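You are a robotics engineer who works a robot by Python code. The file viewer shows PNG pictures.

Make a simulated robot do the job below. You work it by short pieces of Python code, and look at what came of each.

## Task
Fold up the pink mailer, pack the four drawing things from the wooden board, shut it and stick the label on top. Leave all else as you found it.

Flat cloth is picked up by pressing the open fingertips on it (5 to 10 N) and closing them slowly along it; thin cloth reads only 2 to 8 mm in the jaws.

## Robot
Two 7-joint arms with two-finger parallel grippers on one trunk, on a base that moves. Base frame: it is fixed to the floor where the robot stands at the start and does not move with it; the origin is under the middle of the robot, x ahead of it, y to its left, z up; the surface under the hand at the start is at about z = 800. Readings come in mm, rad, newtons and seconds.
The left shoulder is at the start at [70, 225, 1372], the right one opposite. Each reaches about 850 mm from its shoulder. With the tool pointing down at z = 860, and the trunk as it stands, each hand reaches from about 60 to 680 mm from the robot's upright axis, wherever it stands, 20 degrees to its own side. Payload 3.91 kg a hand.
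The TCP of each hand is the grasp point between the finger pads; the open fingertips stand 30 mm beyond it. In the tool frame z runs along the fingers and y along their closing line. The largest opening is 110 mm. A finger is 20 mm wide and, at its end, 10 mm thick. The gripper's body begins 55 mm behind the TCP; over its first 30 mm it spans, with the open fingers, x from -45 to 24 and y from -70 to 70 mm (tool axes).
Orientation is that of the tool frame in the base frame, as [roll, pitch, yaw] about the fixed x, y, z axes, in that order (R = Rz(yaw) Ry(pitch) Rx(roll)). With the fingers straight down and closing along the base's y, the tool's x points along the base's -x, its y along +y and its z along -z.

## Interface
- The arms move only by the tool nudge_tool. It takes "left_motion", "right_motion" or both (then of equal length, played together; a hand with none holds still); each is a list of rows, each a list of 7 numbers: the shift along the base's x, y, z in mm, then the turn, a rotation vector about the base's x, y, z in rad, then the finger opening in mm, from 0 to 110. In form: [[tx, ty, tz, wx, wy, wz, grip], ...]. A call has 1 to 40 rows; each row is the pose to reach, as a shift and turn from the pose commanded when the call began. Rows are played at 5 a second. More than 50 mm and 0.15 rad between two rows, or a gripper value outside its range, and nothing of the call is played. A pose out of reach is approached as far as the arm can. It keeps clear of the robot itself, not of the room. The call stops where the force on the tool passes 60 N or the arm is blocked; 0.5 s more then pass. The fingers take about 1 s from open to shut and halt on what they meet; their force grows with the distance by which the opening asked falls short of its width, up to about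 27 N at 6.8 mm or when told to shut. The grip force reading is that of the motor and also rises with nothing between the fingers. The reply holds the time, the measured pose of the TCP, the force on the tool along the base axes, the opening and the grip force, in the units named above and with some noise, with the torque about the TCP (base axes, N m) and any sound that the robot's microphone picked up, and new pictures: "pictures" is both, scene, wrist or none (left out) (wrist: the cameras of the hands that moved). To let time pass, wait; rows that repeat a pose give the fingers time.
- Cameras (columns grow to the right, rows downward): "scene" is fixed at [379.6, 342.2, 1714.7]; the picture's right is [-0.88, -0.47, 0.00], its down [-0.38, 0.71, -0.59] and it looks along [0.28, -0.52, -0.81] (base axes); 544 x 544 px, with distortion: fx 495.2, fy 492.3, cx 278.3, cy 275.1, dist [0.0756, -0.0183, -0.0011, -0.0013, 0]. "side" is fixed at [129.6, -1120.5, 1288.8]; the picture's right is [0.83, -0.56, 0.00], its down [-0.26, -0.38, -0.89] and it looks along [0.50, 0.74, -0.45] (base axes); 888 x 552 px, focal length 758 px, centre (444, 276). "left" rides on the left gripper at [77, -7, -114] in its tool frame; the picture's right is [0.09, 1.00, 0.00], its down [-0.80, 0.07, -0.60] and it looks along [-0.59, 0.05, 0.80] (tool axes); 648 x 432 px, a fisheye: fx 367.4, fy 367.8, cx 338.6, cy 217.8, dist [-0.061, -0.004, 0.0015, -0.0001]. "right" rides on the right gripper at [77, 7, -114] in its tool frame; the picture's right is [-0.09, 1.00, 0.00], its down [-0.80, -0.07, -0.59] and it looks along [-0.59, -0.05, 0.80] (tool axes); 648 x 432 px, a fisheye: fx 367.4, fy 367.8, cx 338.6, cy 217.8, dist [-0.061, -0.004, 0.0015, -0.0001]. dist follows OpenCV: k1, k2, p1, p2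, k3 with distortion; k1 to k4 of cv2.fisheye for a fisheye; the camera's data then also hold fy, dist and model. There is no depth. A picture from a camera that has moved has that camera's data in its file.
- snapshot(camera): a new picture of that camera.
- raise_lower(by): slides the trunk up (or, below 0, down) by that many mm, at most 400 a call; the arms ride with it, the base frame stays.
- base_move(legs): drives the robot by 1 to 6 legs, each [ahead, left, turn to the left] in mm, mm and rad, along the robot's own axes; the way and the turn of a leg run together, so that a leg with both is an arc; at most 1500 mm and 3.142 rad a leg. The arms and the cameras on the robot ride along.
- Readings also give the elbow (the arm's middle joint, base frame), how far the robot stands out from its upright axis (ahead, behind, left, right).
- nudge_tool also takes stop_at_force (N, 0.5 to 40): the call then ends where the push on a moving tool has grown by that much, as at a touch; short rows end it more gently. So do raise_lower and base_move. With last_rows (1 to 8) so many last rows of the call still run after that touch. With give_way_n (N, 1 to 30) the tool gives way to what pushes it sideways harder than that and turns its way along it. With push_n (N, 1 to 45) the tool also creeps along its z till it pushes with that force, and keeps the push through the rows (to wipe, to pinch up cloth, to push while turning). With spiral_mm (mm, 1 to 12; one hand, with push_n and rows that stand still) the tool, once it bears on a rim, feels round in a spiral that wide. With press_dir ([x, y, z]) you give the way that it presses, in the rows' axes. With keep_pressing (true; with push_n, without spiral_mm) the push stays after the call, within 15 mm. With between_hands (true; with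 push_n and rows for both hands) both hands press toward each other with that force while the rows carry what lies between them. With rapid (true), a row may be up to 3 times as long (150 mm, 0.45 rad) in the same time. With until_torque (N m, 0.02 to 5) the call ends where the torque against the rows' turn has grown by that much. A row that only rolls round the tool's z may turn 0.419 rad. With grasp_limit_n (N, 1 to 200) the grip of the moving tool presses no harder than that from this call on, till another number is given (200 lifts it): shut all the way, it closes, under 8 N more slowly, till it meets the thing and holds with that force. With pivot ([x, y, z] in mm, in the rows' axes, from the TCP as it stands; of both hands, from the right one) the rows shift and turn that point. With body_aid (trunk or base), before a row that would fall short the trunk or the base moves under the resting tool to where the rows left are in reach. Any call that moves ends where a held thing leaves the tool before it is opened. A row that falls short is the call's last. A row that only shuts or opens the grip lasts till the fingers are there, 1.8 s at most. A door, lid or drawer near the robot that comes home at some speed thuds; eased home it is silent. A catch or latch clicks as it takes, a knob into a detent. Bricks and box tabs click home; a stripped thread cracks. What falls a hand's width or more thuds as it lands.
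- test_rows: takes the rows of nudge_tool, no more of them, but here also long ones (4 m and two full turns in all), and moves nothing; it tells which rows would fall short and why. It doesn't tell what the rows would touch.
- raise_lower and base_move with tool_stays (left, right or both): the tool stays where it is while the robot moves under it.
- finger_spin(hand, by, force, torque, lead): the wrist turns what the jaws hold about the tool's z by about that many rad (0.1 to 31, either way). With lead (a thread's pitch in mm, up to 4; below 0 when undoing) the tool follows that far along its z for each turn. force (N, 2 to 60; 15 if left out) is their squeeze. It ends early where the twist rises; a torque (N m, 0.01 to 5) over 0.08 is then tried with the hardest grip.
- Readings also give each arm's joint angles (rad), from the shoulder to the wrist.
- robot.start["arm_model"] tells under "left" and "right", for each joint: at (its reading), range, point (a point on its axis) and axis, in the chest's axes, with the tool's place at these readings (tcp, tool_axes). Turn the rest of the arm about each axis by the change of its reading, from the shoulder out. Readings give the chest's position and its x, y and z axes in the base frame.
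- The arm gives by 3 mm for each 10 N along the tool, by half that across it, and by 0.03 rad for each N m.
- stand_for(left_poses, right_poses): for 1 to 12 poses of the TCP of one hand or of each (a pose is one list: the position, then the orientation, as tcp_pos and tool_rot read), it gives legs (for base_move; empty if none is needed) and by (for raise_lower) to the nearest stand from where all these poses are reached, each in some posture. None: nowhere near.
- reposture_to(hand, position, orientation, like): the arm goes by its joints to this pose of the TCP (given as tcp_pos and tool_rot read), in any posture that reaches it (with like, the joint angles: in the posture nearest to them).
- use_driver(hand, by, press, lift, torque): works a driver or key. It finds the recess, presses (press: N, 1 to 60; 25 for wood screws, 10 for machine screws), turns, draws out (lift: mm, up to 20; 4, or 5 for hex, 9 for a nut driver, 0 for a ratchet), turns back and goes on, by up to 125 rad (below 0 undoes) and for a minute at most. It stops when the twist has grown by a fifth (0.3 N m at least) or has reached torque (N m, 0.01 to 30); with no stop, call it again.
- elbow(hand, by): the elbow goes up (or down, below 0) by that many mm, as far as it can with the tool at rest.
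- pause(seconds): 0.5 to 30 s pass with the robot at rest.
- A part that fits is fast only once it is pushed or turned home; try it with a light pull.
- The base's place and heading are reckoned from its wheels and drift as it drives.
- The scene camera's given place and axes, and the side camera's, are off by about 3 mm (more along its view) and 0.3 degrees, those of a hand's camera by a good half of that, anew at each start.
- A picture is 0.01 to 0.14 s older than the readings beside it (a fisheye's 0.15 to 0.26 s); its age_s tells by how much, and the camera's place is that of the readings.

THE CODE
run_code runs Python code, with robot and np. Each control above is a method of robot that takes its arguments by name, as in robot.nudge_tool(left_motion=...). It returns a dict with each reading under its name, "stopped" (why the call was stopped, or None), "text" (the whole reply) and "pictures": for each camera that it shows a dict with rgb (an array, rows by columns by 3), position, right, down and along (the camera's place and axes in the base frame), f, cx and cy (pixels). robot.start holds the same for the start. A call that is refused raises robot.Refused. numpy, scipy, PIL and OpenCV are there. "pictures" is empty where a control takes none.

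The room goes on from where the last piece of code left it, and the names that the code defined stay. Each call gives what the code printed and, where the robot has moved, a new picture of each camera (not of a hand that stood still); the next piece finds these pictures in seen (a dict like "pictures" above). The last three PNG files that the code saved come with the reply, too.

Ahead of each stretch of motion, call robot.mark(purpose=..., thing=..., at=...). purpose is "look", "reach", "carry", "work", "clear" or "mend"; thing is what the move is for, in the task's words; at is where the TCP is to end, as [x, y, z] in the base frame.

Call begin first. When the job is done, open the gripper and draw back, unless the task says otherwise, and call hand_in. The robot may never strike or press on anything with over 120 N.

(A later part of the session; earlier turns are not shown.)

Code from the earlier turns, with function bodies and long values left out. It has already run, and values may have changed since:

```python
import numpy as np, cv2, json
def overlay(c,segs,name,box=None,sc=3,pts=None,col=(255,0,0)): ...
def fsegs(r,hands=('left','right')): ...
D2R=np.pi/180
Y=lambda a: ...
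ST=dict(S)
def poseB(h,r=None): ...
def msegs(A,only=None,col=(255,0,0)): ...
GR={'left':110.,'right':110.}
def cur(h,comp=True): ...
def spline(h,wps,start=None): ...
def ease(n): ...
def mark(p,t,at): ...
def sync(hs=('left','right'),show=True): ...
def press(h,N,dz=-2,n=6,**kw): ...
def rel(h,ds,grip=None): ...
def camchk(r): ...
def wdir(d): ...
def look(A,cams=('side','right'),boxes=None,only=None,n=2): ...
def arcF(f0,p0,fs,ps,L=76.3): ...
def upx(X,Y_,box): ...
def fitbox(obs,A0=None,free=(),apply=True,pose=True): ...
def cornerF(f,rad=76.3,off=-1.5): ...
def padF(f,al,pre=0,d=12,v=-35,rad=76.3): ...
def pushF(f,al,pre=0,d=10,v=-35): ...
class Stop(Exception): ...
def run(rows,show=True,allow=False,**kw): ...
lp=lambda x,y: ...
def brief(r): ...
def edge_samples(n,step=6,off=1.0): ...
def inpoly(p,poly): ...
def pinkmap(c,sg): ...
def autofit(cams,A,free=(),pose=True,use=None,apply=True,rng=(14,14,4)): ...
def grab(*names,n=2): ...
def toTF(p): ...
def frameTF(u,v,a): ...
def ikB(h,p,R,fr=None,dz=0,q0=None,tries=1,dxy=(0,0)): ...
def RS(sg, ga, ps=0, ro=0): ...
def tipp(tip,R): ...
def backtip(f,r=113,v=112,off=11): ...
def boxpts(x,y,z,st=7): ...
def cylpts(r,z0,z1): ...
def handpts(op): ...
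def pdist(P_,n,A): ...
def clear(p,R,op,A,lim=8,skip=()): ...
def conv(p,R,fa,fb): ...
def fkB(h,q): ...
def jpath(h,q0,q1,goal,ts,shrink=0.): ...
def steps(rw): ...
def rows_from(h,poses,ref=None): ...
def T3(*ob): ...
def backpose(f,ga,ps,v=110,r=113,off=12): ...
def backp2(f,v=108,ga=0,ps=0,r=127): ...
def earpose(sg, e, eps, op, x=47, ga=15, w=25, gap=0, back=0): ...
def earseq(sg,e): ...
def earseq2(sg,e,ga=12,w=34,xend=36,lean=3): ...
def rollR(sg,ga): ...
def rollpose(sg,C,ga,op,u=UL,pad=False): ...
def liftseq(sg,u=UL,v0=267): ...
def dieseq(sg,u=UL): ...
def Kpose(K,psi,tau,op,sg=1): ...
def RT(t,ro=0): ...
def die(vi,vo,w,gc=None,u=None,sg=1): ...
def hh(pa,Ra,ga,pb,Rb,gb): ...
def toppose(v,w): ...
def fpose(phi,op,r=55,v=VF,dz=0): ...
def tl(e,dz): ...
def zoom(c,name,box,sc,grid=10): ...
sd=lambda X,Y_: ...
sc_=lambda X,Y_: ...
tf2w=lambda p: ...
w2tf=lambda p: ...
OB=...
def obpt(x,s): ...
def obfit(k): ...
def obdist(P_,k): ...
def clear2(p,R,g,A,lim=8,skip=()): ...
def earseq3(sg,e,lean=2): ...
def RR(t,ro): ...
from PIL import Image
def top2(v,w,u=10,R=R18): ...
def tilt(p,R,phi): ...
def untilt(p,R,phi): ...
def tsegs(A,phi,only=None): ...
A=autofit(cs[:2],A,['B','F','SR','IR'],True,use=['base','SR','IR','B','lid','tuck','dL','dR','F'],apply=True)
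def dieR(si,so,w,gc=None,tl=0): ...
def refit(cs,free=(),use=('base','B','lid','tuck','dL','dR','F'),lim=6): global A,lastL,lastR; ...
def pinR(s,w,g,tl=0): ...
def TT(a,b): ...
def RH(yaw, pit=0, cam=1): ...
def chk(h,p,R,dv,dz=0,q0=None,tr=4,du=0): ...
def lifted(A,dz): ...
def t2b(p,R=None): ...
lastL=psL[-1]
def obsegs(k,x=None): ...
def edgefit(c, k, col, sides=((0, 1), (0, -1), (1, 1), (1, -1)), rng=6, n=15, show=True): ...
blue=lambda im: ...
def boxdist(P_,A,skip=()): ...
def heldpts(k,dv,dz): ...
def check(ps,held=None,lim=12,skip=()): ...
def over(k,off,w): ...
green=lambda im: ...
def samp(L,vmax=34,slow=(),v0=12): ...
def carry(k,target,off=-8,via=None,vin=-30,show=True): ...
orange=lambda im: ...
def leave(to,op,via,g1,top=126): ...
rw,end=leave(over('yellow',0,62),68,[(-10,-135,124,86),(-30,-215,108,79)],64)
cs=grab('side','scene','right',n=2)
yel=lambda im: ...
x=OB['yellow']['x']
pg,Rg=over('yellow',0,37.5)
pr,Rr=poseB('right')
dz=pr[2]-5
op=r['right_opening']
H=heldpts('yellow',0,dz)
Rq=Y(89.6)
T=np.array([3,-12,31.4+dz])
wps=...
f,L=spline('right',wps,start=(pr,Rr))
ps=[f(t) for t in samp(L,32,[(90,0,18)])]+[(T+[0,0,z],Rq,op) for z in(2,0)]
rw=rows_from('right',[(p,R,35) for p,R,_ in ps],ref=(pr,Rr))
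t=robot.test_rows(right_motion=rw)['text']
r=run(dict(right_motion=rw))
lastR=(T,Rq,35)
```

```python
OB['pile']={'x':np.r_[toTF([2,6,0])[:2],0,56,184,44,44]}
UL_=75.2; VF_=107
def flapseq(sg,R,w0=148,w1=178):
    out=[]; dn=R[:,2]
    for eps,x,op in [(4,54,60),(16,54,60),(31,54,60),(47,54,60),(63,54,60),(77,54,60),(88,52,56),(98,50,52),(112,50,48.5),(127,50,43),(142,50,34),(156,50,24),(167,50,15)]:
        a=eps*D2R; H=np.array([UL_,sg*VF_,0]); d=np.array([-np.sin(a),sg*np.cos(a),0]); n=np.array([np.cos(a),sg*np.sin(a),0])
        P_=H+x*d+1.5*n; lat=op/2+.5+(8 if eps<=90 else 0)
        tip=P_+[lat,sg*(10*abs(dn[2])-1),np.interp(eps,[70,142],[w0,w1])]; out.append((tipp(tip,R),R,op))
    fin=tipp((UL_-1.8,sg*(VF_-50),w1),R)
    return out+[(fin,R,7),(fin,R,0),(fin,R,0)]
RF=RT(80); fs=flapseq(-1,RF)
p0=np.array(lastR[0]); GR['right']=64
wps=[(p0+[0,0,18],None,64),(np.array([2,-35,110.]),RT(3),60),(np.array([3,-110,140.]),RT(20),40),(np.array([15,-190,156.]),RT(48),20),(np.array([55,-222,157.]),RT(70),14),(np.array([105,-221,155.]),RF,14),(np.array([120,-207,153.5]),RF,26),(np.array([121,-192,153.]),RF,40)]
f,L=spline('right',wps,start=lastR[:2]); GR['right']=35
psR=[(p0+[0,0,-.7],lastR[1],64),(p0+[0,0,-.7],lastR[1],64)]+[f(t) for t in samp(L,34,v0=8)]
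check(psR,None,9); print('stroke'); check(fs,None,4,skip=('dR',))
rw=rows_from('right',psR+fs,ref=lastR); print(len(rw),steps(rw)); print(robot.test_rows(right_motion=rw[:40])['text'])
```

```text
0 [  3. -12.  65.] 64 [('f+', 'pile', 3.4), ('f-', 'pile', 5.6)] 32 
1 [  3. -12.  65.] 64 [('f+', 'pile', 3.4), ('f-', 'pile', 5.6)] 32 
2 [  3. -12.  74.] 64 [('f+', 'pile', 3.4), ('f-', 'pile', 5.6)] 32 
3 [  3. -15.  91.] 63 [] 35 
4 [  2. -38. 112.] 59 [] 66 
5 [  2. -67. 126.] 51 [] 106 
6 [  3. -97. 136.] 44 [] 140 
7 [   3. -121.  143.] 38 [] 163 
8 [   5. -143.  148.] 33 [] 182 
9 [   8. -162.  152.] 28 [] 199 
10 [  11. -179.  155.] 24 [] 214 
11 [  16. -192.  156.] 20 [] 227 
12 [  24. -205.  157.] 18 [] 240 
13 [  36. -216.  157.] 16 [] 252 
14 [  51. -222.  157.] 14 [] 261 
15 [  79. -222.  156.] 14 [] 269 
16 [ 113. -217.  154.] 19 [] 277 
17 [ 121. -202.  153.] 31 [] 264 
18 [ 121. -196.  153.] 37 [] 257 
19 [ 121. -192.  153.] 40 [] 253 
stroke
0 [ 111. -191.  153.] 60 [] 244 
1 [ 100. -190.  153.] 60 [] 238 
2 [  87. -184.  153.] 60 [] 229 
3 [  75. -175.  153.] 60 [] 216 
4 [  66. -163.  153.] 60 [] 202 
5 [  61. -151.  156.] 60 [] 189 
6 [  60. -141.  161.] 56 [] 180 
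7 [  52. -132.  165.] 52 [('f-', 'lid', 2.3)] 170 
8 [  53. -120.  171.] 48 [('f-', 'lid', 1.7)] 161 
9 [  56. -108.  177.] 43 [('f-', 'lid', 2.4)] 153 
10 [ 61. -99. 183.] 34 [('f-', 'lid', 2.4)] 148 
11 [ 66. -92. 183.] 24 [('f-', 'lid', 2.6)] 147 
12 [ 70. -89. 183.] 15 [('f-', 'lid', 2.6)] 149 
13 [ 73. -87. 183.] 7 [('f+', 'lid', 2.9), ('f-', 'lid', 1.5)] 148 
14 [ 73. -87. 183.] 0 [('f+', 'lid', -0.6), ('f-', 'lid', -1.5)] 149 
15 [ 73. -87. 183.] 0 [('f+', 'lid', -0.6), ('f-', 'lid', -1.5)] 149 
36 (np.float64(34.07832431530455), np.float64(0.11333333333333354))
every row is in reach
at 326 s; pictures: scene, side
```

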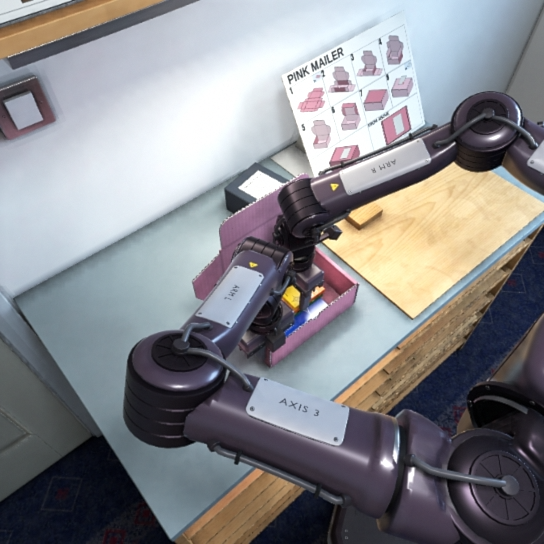

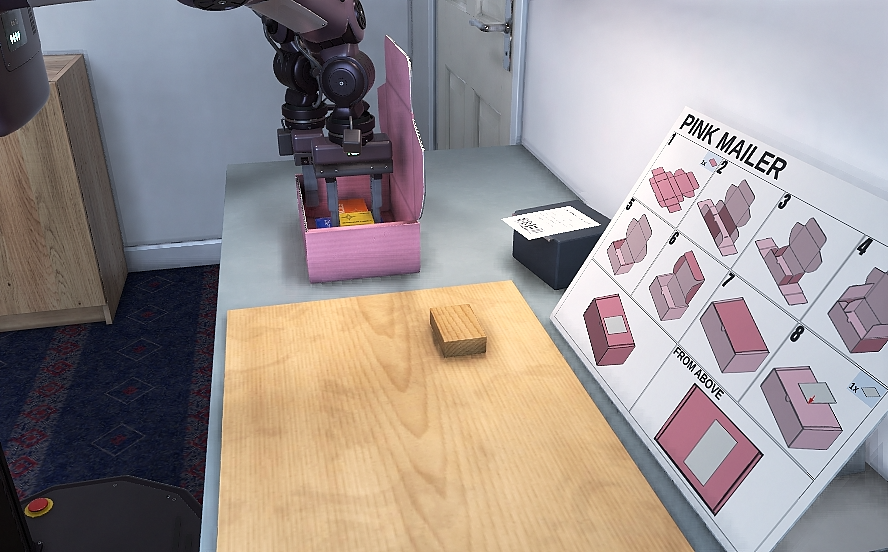

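```python
GR['right']=62
wps=[(p0+[0,0,18],None,62),(np.array([2,-35,110.]),RT(3),62),(np.array([3,-110,140.]),RT(20),62),(np.array([12,-190,156.]),RT(48),62),(np.array([50,-221,157.]),RT(70),62),(np.array([108,-221,155.]),RF,62),(np.array([127,-210,153.5]),RF,62),(np.array([127,-193,153.]),RF,62)]
f,L=spline('right',wps,start=lastR[:2]); GR['right']=35
psR=[(p0+[0,0,-.7],lastR[1],62),(p0+[0,0,-.7],lastR[1],62)]+[f(t) for t in samp(L,34,[(70,0,18)],v0=8)]; psR+=[psR[-1]]
print([(i,clear2(p,R,g,A,8)) for i,(p,R,g) in enumerate(psR) if i>3 and clear2(p,R,g,A,8)])
rw=rows_from('right',psR,ref=lastR); lw=[[0,0,float(np.interp(i,[10,15],[0,-4])),0,0,0,0] for i in range(len(rw))]
mark('reach','right flap of the lid',psR[-1][0])
r=run(dict(right_motion=rw,left_motion=lw),grasp_limit_n=200); lastR=psR[-1]; lastL=(np.array(lastL[0])+[0,0,-4],lastL[1],0)
cs=grab('side','scene','right','left',n=2)
refit(cs,('B',),use=('base','B','lid','tuck','dL','dR','F','SR'))
overlay(cs[2],msegs(A,['B','SR','lid','dR','tuck'])+fsegs(ST,('right',)),'c.png',None,2,col=(0,255,0))
overlay(cs[1],msegs(A)+fsegs(ST),'b.png',(170,140,420,390),4.5,col=(0,255,0))
```

```text
[]
t 331.8 stopped: None
  left p [-52.5 115.5  53.6] zyx [179.6   0.4   0.6] F [-3.   1.5 12.9]  T [-0.03  0.48  0.01] op 8.9 g 26.9 q [ 1.72  0.6  -2.09  1.74 -1.13  0.05 -0.46]
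  right p [ 125.7 -195.2  152.5] zyx [89.8 -0.2 80.1] F [ 0.4  0.8 -0.5]  T [-0.01 -0.01 -0.03] op 62.4 g 0.0 q [ 1.27  0.57 -1.65  0.74 -0.39  1.32  0.84]
  | stops so far: 2, the hardest at 89 N
autofit shift [ 0.03  1.48 -0.34] {'B': 90.3} -130
at 332 s; pictures: scene, right, side, c.png, b.png
```

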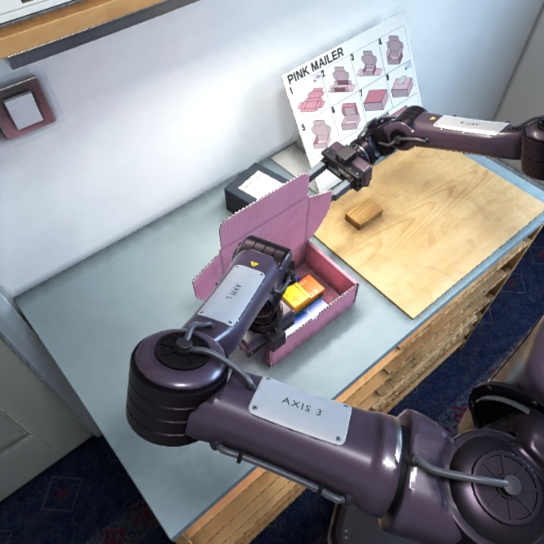

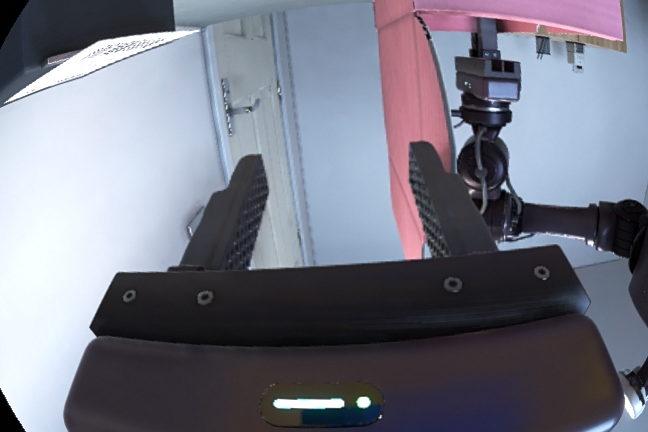

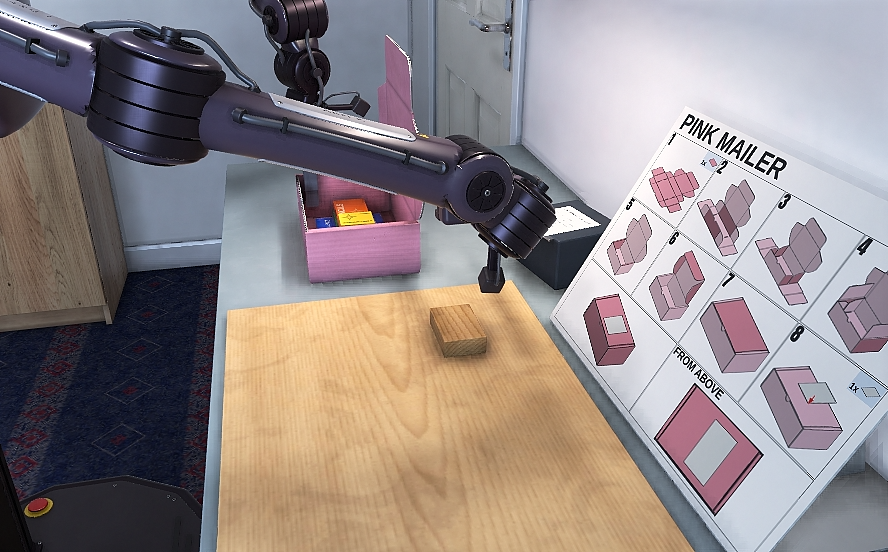

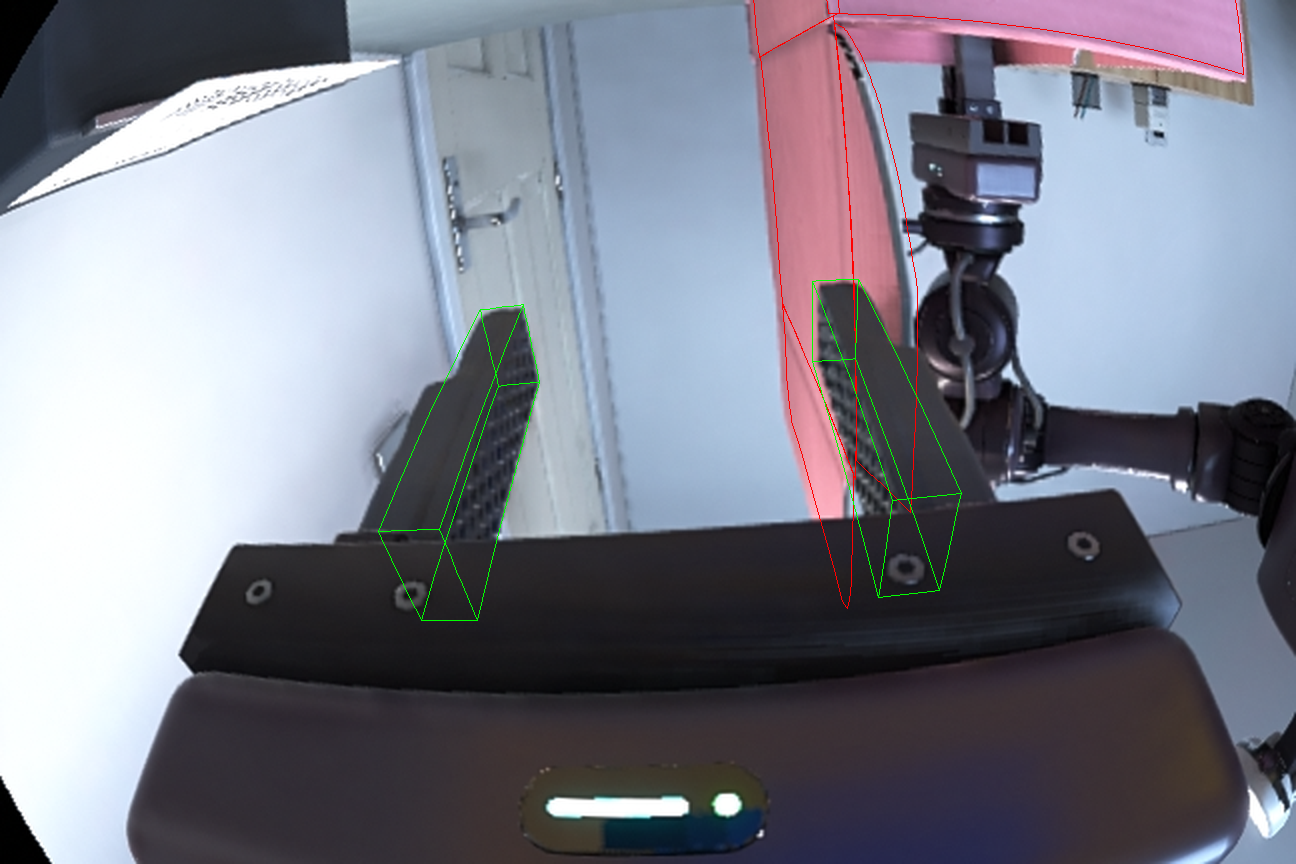

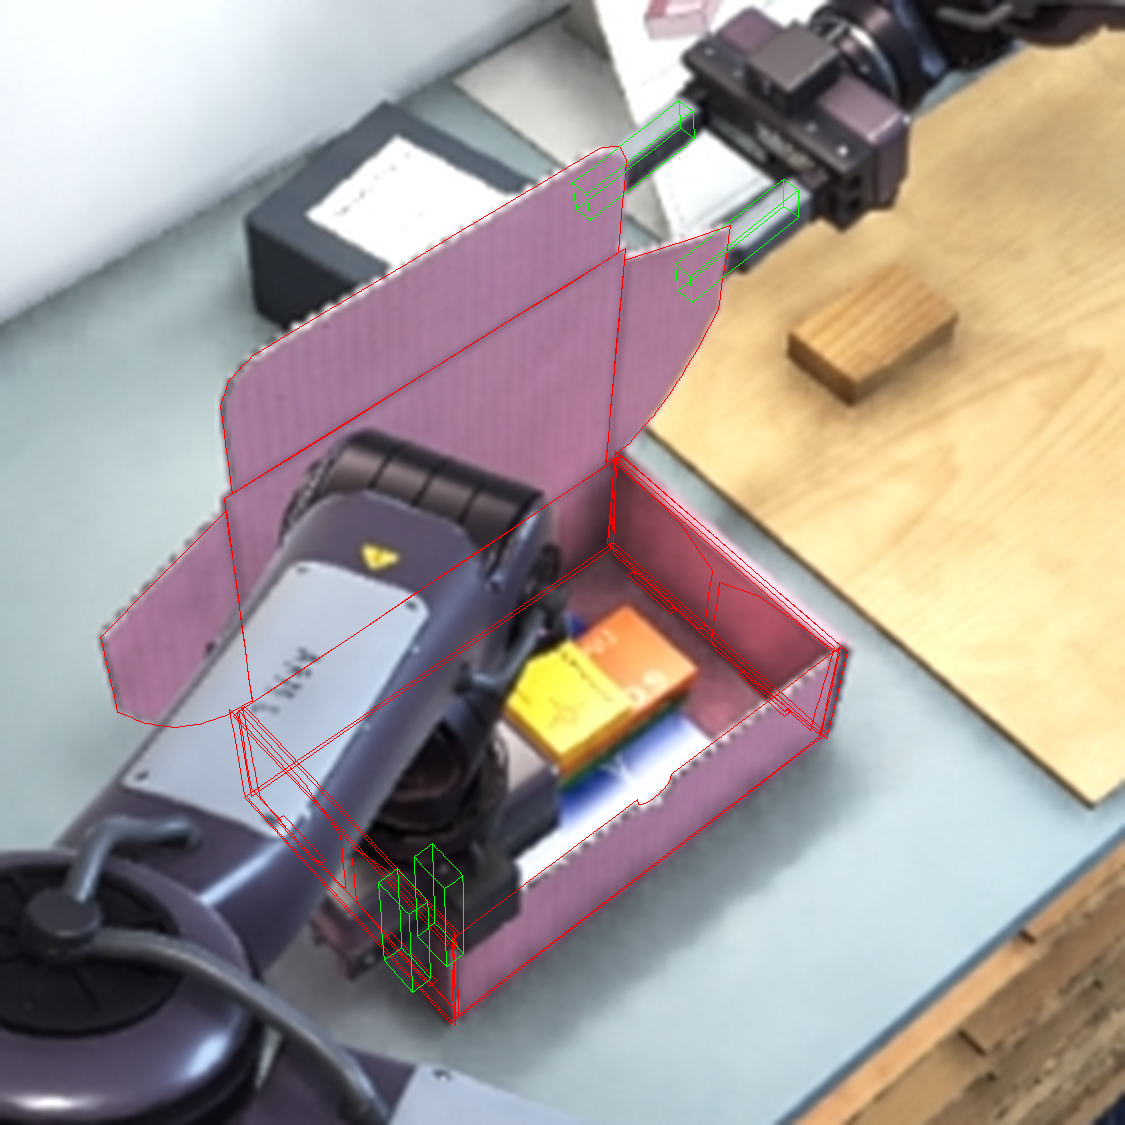

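```python
camLabel=cs[2]
def flapseq(sg,R,w0=148,w1=178):
    out=[]; dn=R[:,2]
    for eps,x,op in [(4,54,62),(16,54,62),(31,54,62),(47,54,62),(63,54,62),(77,54,62),(88,52,62),(98,50,56),(112,50,51),(127,50,44),(142,50,35),(156,50,24.5),(167,50,15)]:
        a=eps*D2R; H=np.array([UL_,sg*VF_,0]); d=np.array([-np.sin(a),sg*np.cos(a),0]); n=np.array([np.cos(a),sg*np.sin(a),0])
        P_=H+x*d+1.5*n; lat=op/2+.5+(8 if eps<=80 else 4 if eps<=90 else 0)
        tip=P_+[lat,sg*(10*abs(dn[2])-1),np.interp(eps,[70,142],[w0,w1])]; out.append((tipp(tip,R),R,op))
    fin=tipp((UL_-1.8,sg*(VF_-50),w1),R)
    return out+[(fin,R,7),(fin,R,0),(fin,R,0)]
fs=flapseq(-1,RF)
lastR=(*poseB('right'),62)
mark('work','right flap of the lid',fs[-1][0])
r=run(dict(right_motion=rows_from('right',fs[:6],ref=lastR))); lastR=fs[5]
cs=grab('side','scene','right',n=2)
A['dR']=77
A2=autofit(cs[:2],A,('lid','dR'),True,use=['base','B','lid','tuck','dL','dR','F','SR'],apply=False)
overlay(cs[2],msegs(A2,['B','SR','lid','dR','tuck'])+fsegs(ST,('right',)),'c.png',None,2,col=(0,255,0))
overlay(cs[1],msegs(A2)+fsegs(ST),'b.png',(170,140,420,390),4.5,col=(0,255,0))
```

```text
t 333.5 stopped: None
  left p [-53.5 113.9  53.7] zyx [179.5   0.2   0.1] F [-2.   4.2 12.9]  T [-0.14  0.19 -0.19] op 8.9 g 27.1 q [ 1.72  0.61 -2.09  1.74 -1.13  0.04 -0.47]
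  right p [  63.5 -152.4  155.2] zyx [90. -0. 80.] F [ 2.  -3.4 -1.4]  T [-0.06 -0.07  0.04] op 62.1 g 0.1 q [ 1.16  0.78 -1.49  1.23 -0.42  1.02  0.84]
  | stops so far: 2, the hardest at 89 N
autofit shift [-1.41  1.14 -0.16] {'lid': 3.1, 'dR': 73.3} -125
at 333 s; pictures: scene, right, side, c.png, b.png
```

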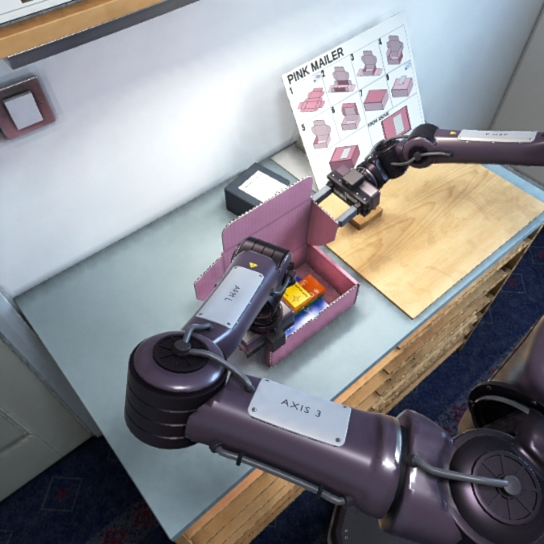

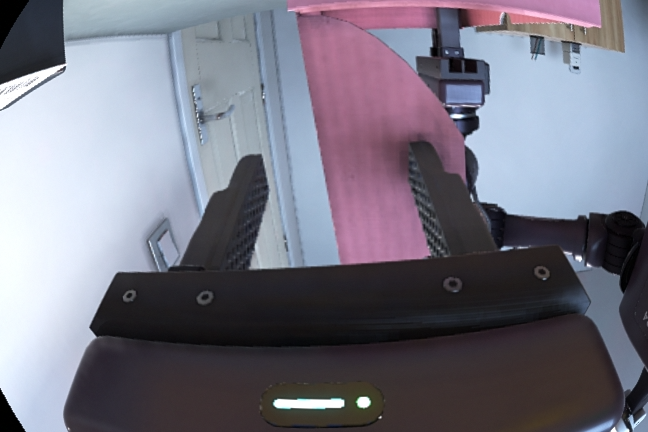

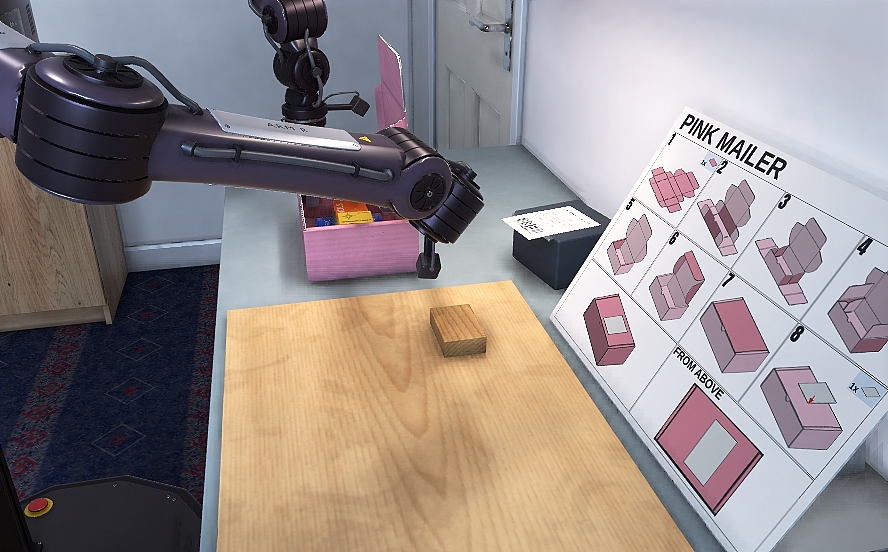

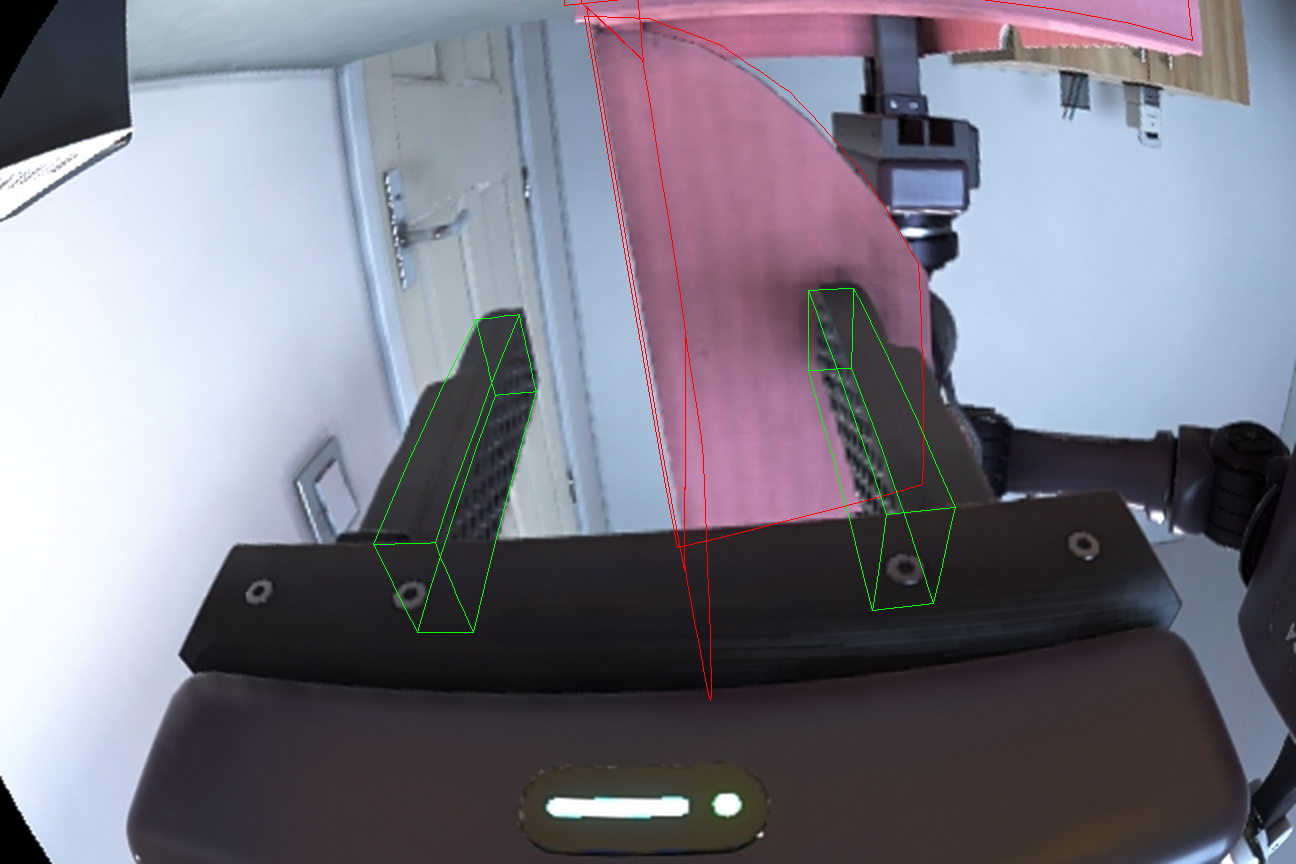

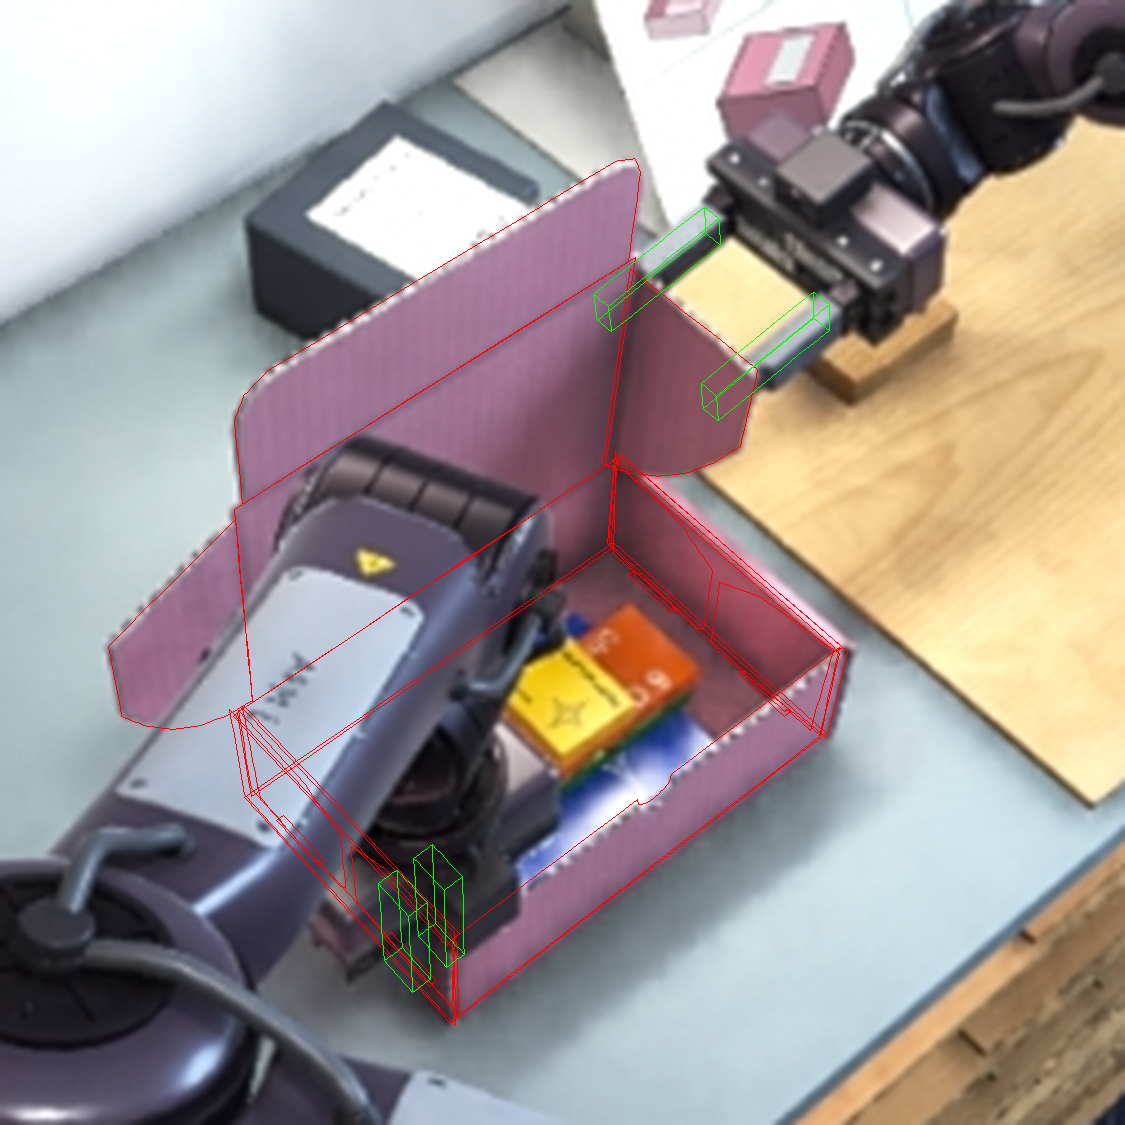

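```python
r=run(dict(right_motion=rows_from('right',fs[6:],ref=lastR))); lastR=fs[-1]
cs=grab('side','scene','right',n=2)
A['dR']=177
refit(cs,('lid',),use=('base','B','lid','tuck','dL','F','SR'))
overlay(cs[2],msegs(A,['B','SR','lid','dR','tuck'])+fsegs(ST,('right',)),'c.png',None,2,col=(0,255,0))
overlay(cs[1],msegs(A)+fsegs(ST),'b.png',(170,140,420,390),4.5,col=(0,255,0))
```

```text
t 336.3 stopped: None
  left p [-54.8 113.9  53.4] zyx [-179.8    0.3    0.1] F [-0.6  4.2 12.8] Fm [-0.97  4.51 11.95] T [-0.19  0.21  0.17] op 8.9 g 27.3 q [ 1.72  0.61 -2.09  1.74 -1.13  0.05 -0.46]
  right p [ 74.4 -89.2 184. ] zyx [90.5  0.7 79.9] F [ 1.6 -6.2  1.2] Fm [ 1.54 -5.76  1.4 ] T [ 0.09 -0.15  0.47] op 8.6 g 27.2 q [ 1.21  0.68 -1.48  1.24 -0.4   0.93  0.92]
  | stops so far: 2, the hardest at 89 N
autofit shift [0.4  2.99 0.69] {'lid': 0.1} -109
at 336 s; pictures: scene, right, side, c.png, b.png
```

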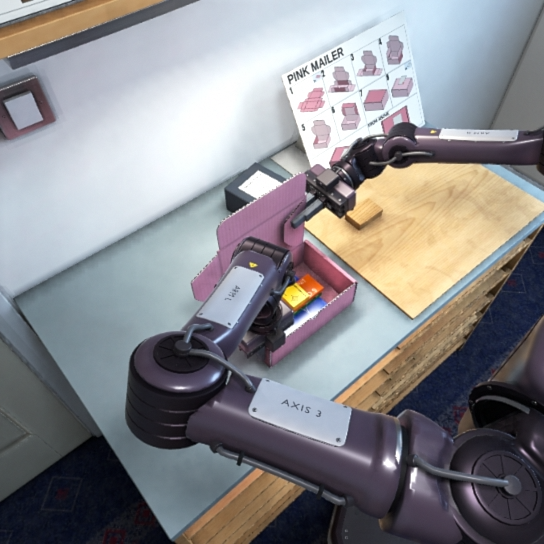

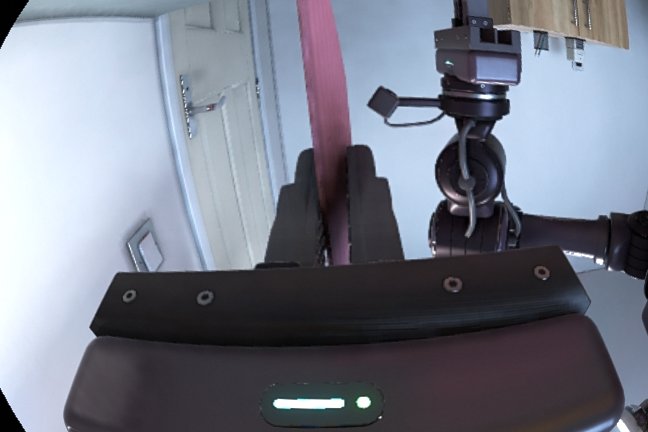

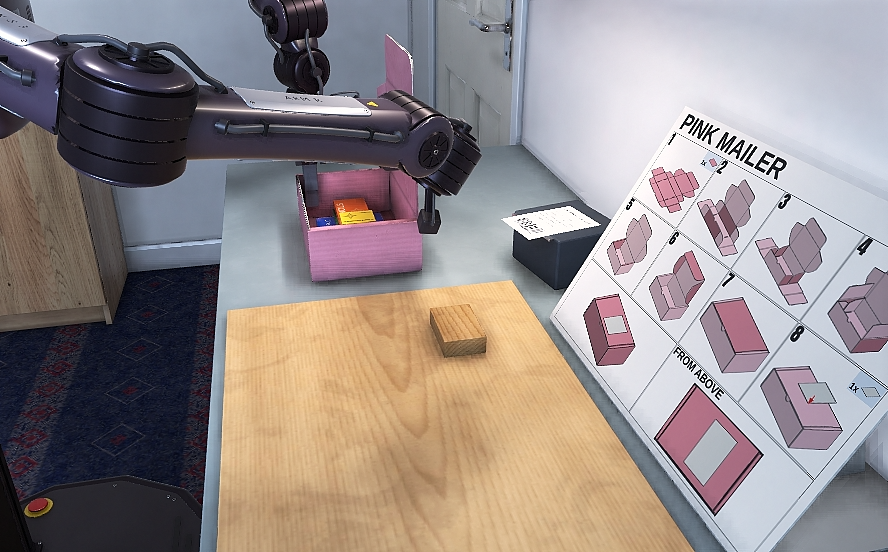

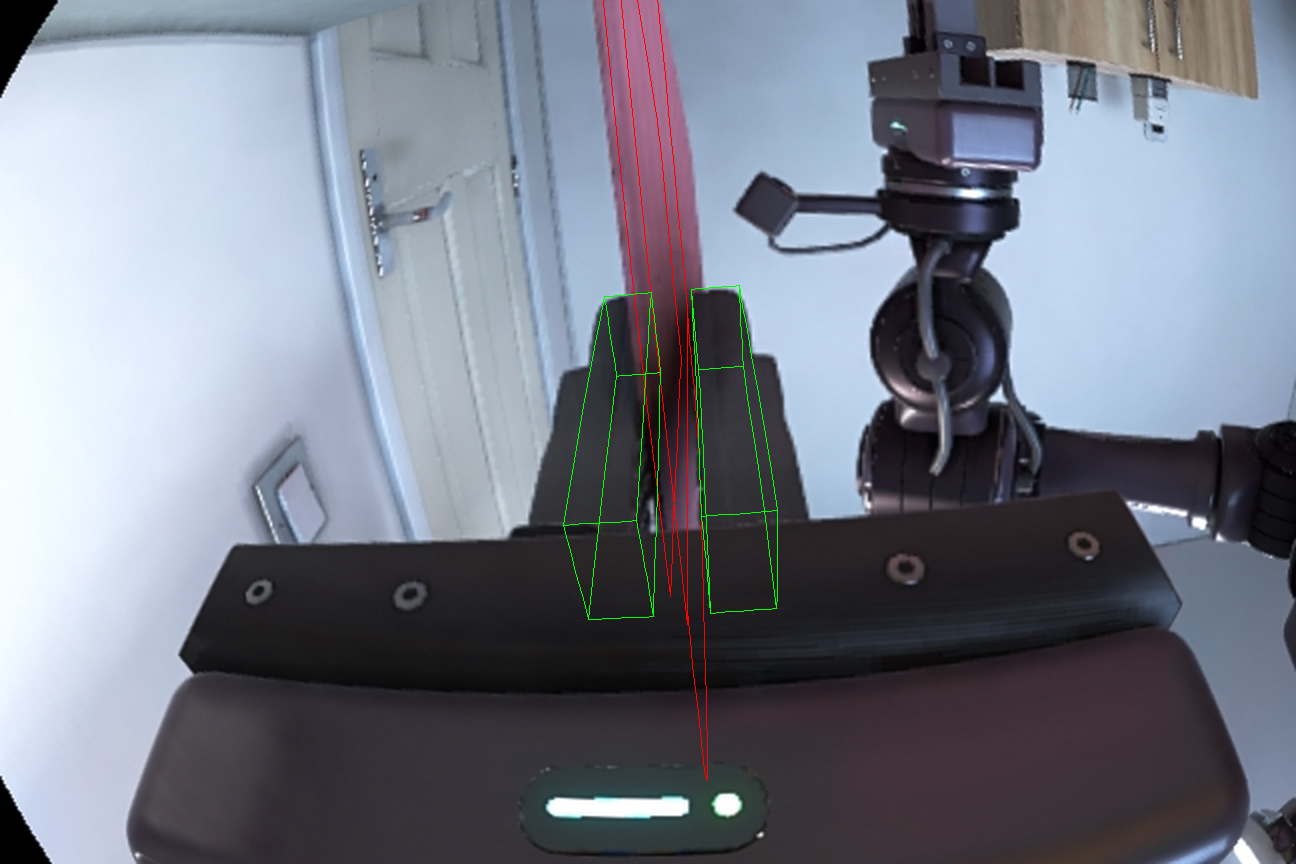

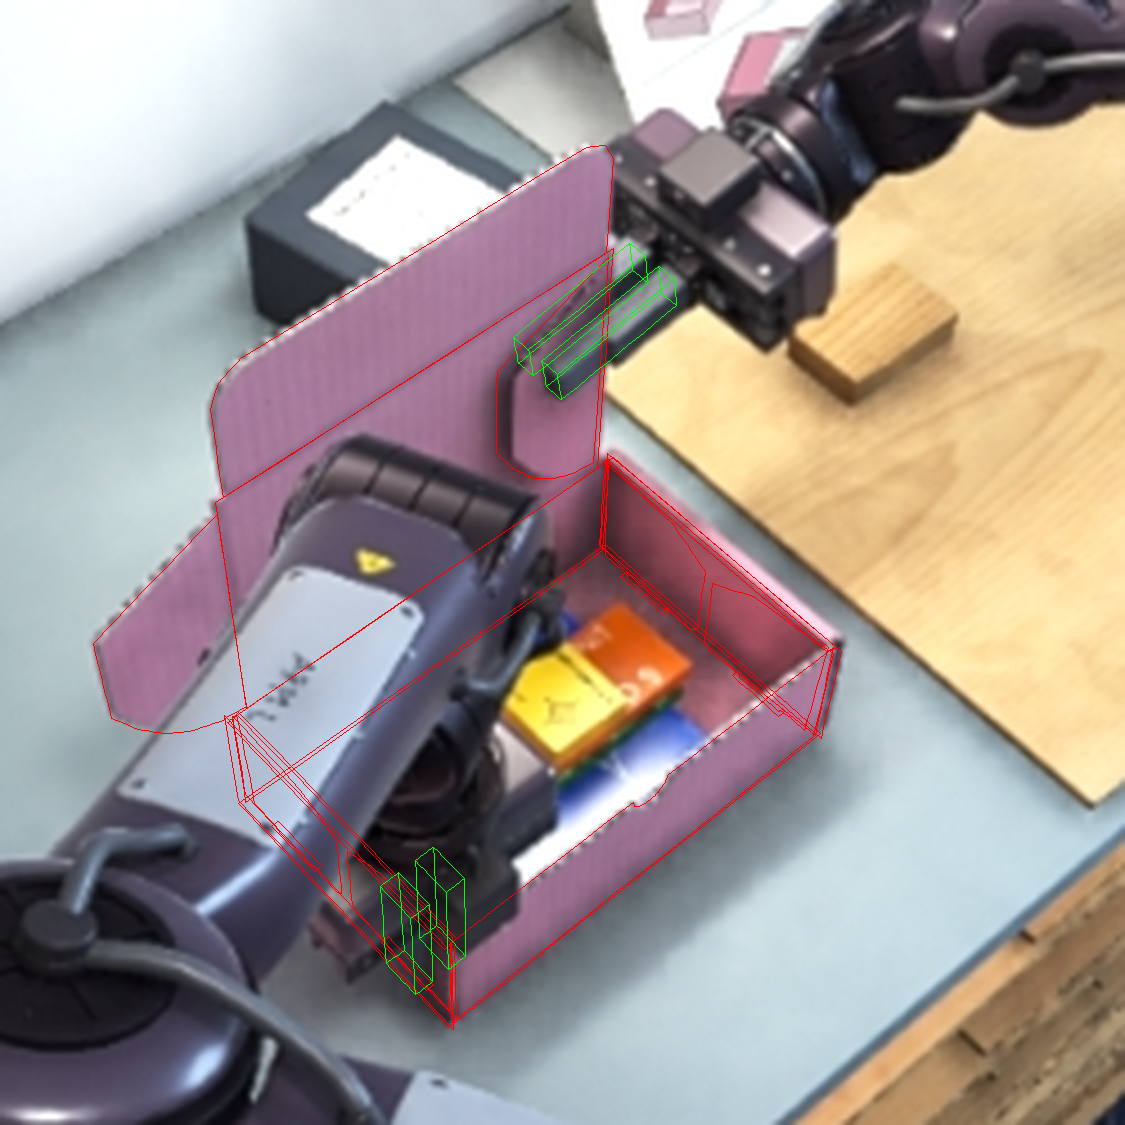

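```python
RL=RS(1,10); fl=flapseq(1,RL)
pl,Rl=poseB('left'); print(lastL[0],cur('left')[0],pl)
lastL=(np.array([pl[0],pl[1]-.5,pl[2]-3.6]),Rl,0); p0=pl.copy()
GR['left']=30
wps=[(p0+[0,0,30],Rl,32),(np.array([-54,120,122.]),RS(1,84,0,-86),40),(np.array([-40,170,148.]),RS(1,58,0,-58),56),(np.array([-5,210,156.]),RS(1,32,0,-26),62),(np.array([50,222,156.]),RS(1,14,0,-5),62),(np.array([108,221,155.]),RL,62),(np.array([127,210,153.5]),RL,62),(np.array([127,193,153.]),RL,62)]
f,L=spline('left',wps,start=(p0,Rl)); GR['left']=0
psL=[(p0+[0,0,-2],Rl,0),(p0,Rl,0),(p0,Rl,30),(p0+[0,0,.5],Rl,30)]+[f(t) for t in samp(L,40,[(70,0,18)],v0=10)]; psL+=[psL[-1]]
for i,(p,R,g) in enumerate(psL): print(i,p.round(0),round(g),clear2(p,R,g,A,9) if i>3 else '')
for i,(p,R,g) in enumerate(fl): print(i,p.round(0),round(g),hh(p,R,g,*poseB('right'),8))
lw=rows_from('left',psL+fl,ref=lastL); print(len(lw),steps(lw)); print(robot.test_rows(left_motion=lw[:40])['text'])
```

```text
[-53.55 109.04  48.77] [-53.81 110.96  49.53] [-53.88 111.59  53.37]
0 [-54. 112.  51.] 0 
1 [-54. 112.  53.] 0 
2 [-54. 112.  53.] 30 
3 [-54. 112.  54.] 30 
4 [-54. 112.  63.] 31 [('f-', 'SL', 7.5), ('f-', 'TL', 8.6)]
5 [-54. 112.  84.] 32 [('f-', 'SL', 8.3)]
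6 [-54. 118. 119.] 39 []
7 [-53. 128. 130.] 43 []
8 [-51. 138. 137.] 46 []
9 [-48. 149. 142.] 49 []
10 [-45. 159. 145.] 52 []
11 [-41. 169. 148.] 56 []
12 [-36. 177. 150.] 57 []
13 [-31. 186. 152.] 58 []
14 [-25. 194. 154.] 59 []
15 [-18. 201. 155.] 60 []
16 [-10. 207. 156.] 61 []
17 [ -0. 212. 156.] 62 []
18 [ 12. 217. 156.] 62 []
19 [ 27. 220. 156.] 62 []
20 [ 47. 222. 156.] 62 []
21 [ 60. 222. 156.] 62 []
22 [ 79. 222. 156.] 62 []
23 [ 99. 221. 155.] 62 []
24 [118. 218. 154.] 62 []
25 [127. 206. 153.] 62 []
26 [127. 198. 153.] 62 []
27 [127. 193. 153.] 62 []
28 [127. 193. 153.] 62 []
0 [112. 191. 153.] 62 (223.9, 'f+', 'f+')
1 [101. 190. 153.] 62 (222.3, 'f+', 'f+')
2 [ 88. 184. 153.] 62 (217.1, 'f+', 'f+')
3 [ 76. 175. 153.] 62 (208.5, 'f+', 'f+')
4 [ 67. 163. 153.] 62 (196.4, 'f-', 'f-')
5 [ 62. 151. 156.] 62 (183.7, 'f-', 'f-')
6 [ 59. 141. 161.] 62 (172.7, 'f-', 'f-')
7 [ 54. 132. 165.] 56 (163.5, 'f-', 'f-')
8 [ 54. 120. 171.] 51 (151.1, 'f-', 'f-')
9 [ 57. 108. 177.] 44 (139.1, 'f-', 'f-')
10 [ 61.  99. 183.] 35 (129.4, 'f-', 'f-')
11 [ 66.  92. 183.] 24 (122.8, 'f-', 'f-')
12 [ 70.  89. 183.] 15 (119.4, 'f-', 'f-')
13 [ 73.  87. 183.] 7 (117.1, 'f-', 'f-')
14 [ 73.  87. 183.] 0 (117.1, 'f-', 'f-')
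15 [ 73.  87. 183.] 0 (117.1, 'f-', 'f-')
45 (np.float64(35.09175396811636), np.float64(0.13333333333333353))
every row is in reach
at 336 s; pictures: scene, side
```

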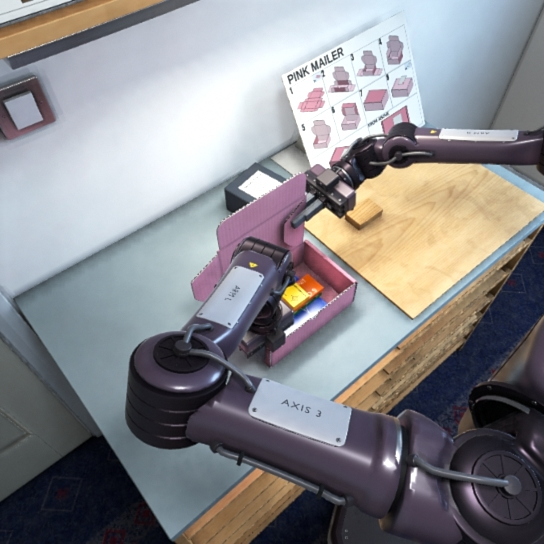

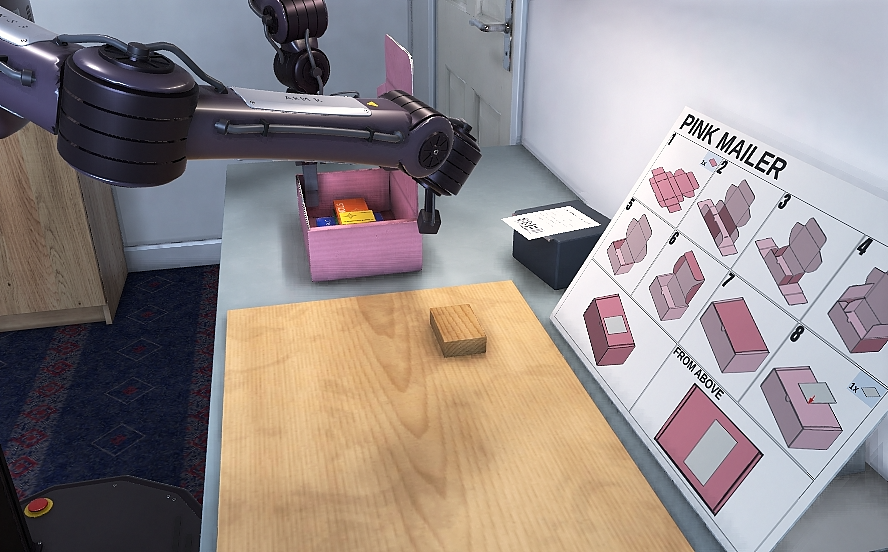

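```python
import inspect
cs=grab('scene','side','left','right')
overlay(cs[0],msegs(A),'a.png',(170,140,420,390),3.6)
overlay(cs[1],msegs(A),'b.png',(230,0,530,310),3.2)
ims=[Image.fromarray(c['rgb']) for c in cs[2:]]
im=Image.new('RGB',(1296,432)); im.paste(ims[0],(0,0)); im.paste(ims[1],(648,0)); im.save('c.png')
for p,R,g in psL: print(np.round(p,1), np.round(R[:,2],2), np.round(R[:,1],2), round(g,1))
print()
for p,R,g in fl: print(np.round(p,1), round(g,1))
print(lastL[0],lastR[0]); print(poseB('left')[0],poseB('right')[0])
print(UL_,VF_)
```

```text
[-53.9 111.6  51.4] [-0.  0. -1.] [-0.01 -1.   -0.  ] 0
[-53.9 111.6  53.4] [-0.  0. -1.] [-0.01 -1.   -0.  ] 0
[-53.9 111.6  53.4] [-0.  0. -1.] [-0.01 -1.   -0.  ] 30
[-53.9 111.6  53.9] [-0.  0. -1.] [-0.01 -1.   -0.  ] 30
[-53.9 111.6  63.4] [-0.  0. -1.] [-0.01 -1.   -0.  ] 30.7
[-53.9 111.6  84.4] [-0. -0. -1.] [-0.01 -1.    0.  ] 32.2
[-54.  118.4 118.8] [-0.   -0.09 -1.  ] [-0.06 -0.99  0.09] 38.7
[-53.4 128.  130.1] [ 0.02 -0.18 -0.98] [-0.15 -0.97  0.17] 42.7
[-51.4 138.3 137.1] [ 0.03 -0.27 -0.96] [-0.25 -0.94  0.25] 45.9
[-48.3 149.  141.9] [ 0.03 -0.36 -0.93] [-0.34 -0.88  0.33] 49.1
[-44.5 159.3 145.2] [ 0.02 -0.44 -0.9 ] [-0.43 -0.81  0.39] 52.3
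[-40.6 168.8 147.7] [ 0.   -0.52 -0.85] [-0.52 -0.73  0.44] 55.5
[-36.3 177.4 150. ] [ 0.02 -0.59 -0.81] [-0.6  -0.65  0.46] 57.0
[-31.2 186.  152.1] [ 0.03 -0.66 -0.75] [-0.68 -0.57  0.46] 58.1
[-25.  194.1 153.8] [ 0.03 -0.72 -0.7 ] [-0.75 -0.47  0.45] 59.2
[-17.9 201.4 155.2] [ 0.03 -0.77 -0.63] [-0.82 -0.38  0.43] 60.3
[ -9.6 207.5 155.9] [ 0.01 -0.82 -0.57] [-0.87 -0.28  0.39] 61.4
[ -0.2 212.2 156. ] [ 0.01 -0.87 -0.49] [-0.92 -0.2   0.34] 62.0
[ 11.7 216.7 156. ] [ 0.01 -0.91 -0.42] [-0.95 -0.14  0.27] 62.0
[ 27.1 220.3 156. ] [ 0.01 -0.94 -0.34] [-0.98 -0.08  0.18] 62.0
[ 47.2 222.  156. ] [ 0.   -0.97 -0.25] [-1.   -0.03  0.1 ] 62.0
[ 60.1 222.  155.9] [ 0.   -0.97 -0.23] [-1.   -0.02  0.07] 62.0
[ 79.  221.7 155.7] [ 0.   -0.98 -0.21] [-1.   -0.01  0.04] 62.0
[ 99.1 221.3 155.3] [ 0.   -0.98 -0.18] [-1.   -0.    0.01] 62.0
[117.9 218.3 154.4] [ 0.   -0.98 -0.17] [-1.  0. -0.] 62.0
[127.  206.  153.3] [ 0.   -0.98 -0.17] [-1.  0. -0.] 62.0
[127.  198.4 153.1] [ 0.   -0.98 -0.17] [-1.  0. -0.] 62.0
[127. 193. 153.] [ 0.   -0.98 -0.17] [-1.  0. -0.] 62.0
[127. 193. 153.] [ 0.   -0.98 -0.17] [-1.  0. -0.] 62.0

[112.4 191.3 153.2] 62
[101.3 189.6 153.2] 62
[ 88.2 184.3 153.2] 62
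[ 76.2 175.2 153.2] 62
[ 67.3 163.1 153.2] 62
[ 62.4 150.9 156.1] 62
[ 58.8 140.6 160.7] 62
[ 54.  131.8 164.9] 56
[ 54.3 119.9 170.7] 51
[ 56.9 108.4 177. ] 44
[ 61.2  98.8 183.2] 35
[ 66.2  92.2 183.2] 24.5
[ 70.5  88.9 183.2] 15
[ 73.4  86.5 183.2] 7
[ 73.4  86.5 183.2] 0
[ 73.4  86.5 183.2] 0
[-53.88 111.09  49.77] [ 71.91 -90.41 183.21]
[-53.88 111.59  53.37] [ 72.92 -93.12 183.97]
75.2 107
at 336 s; pictures: a.png, b.png, c.png
```

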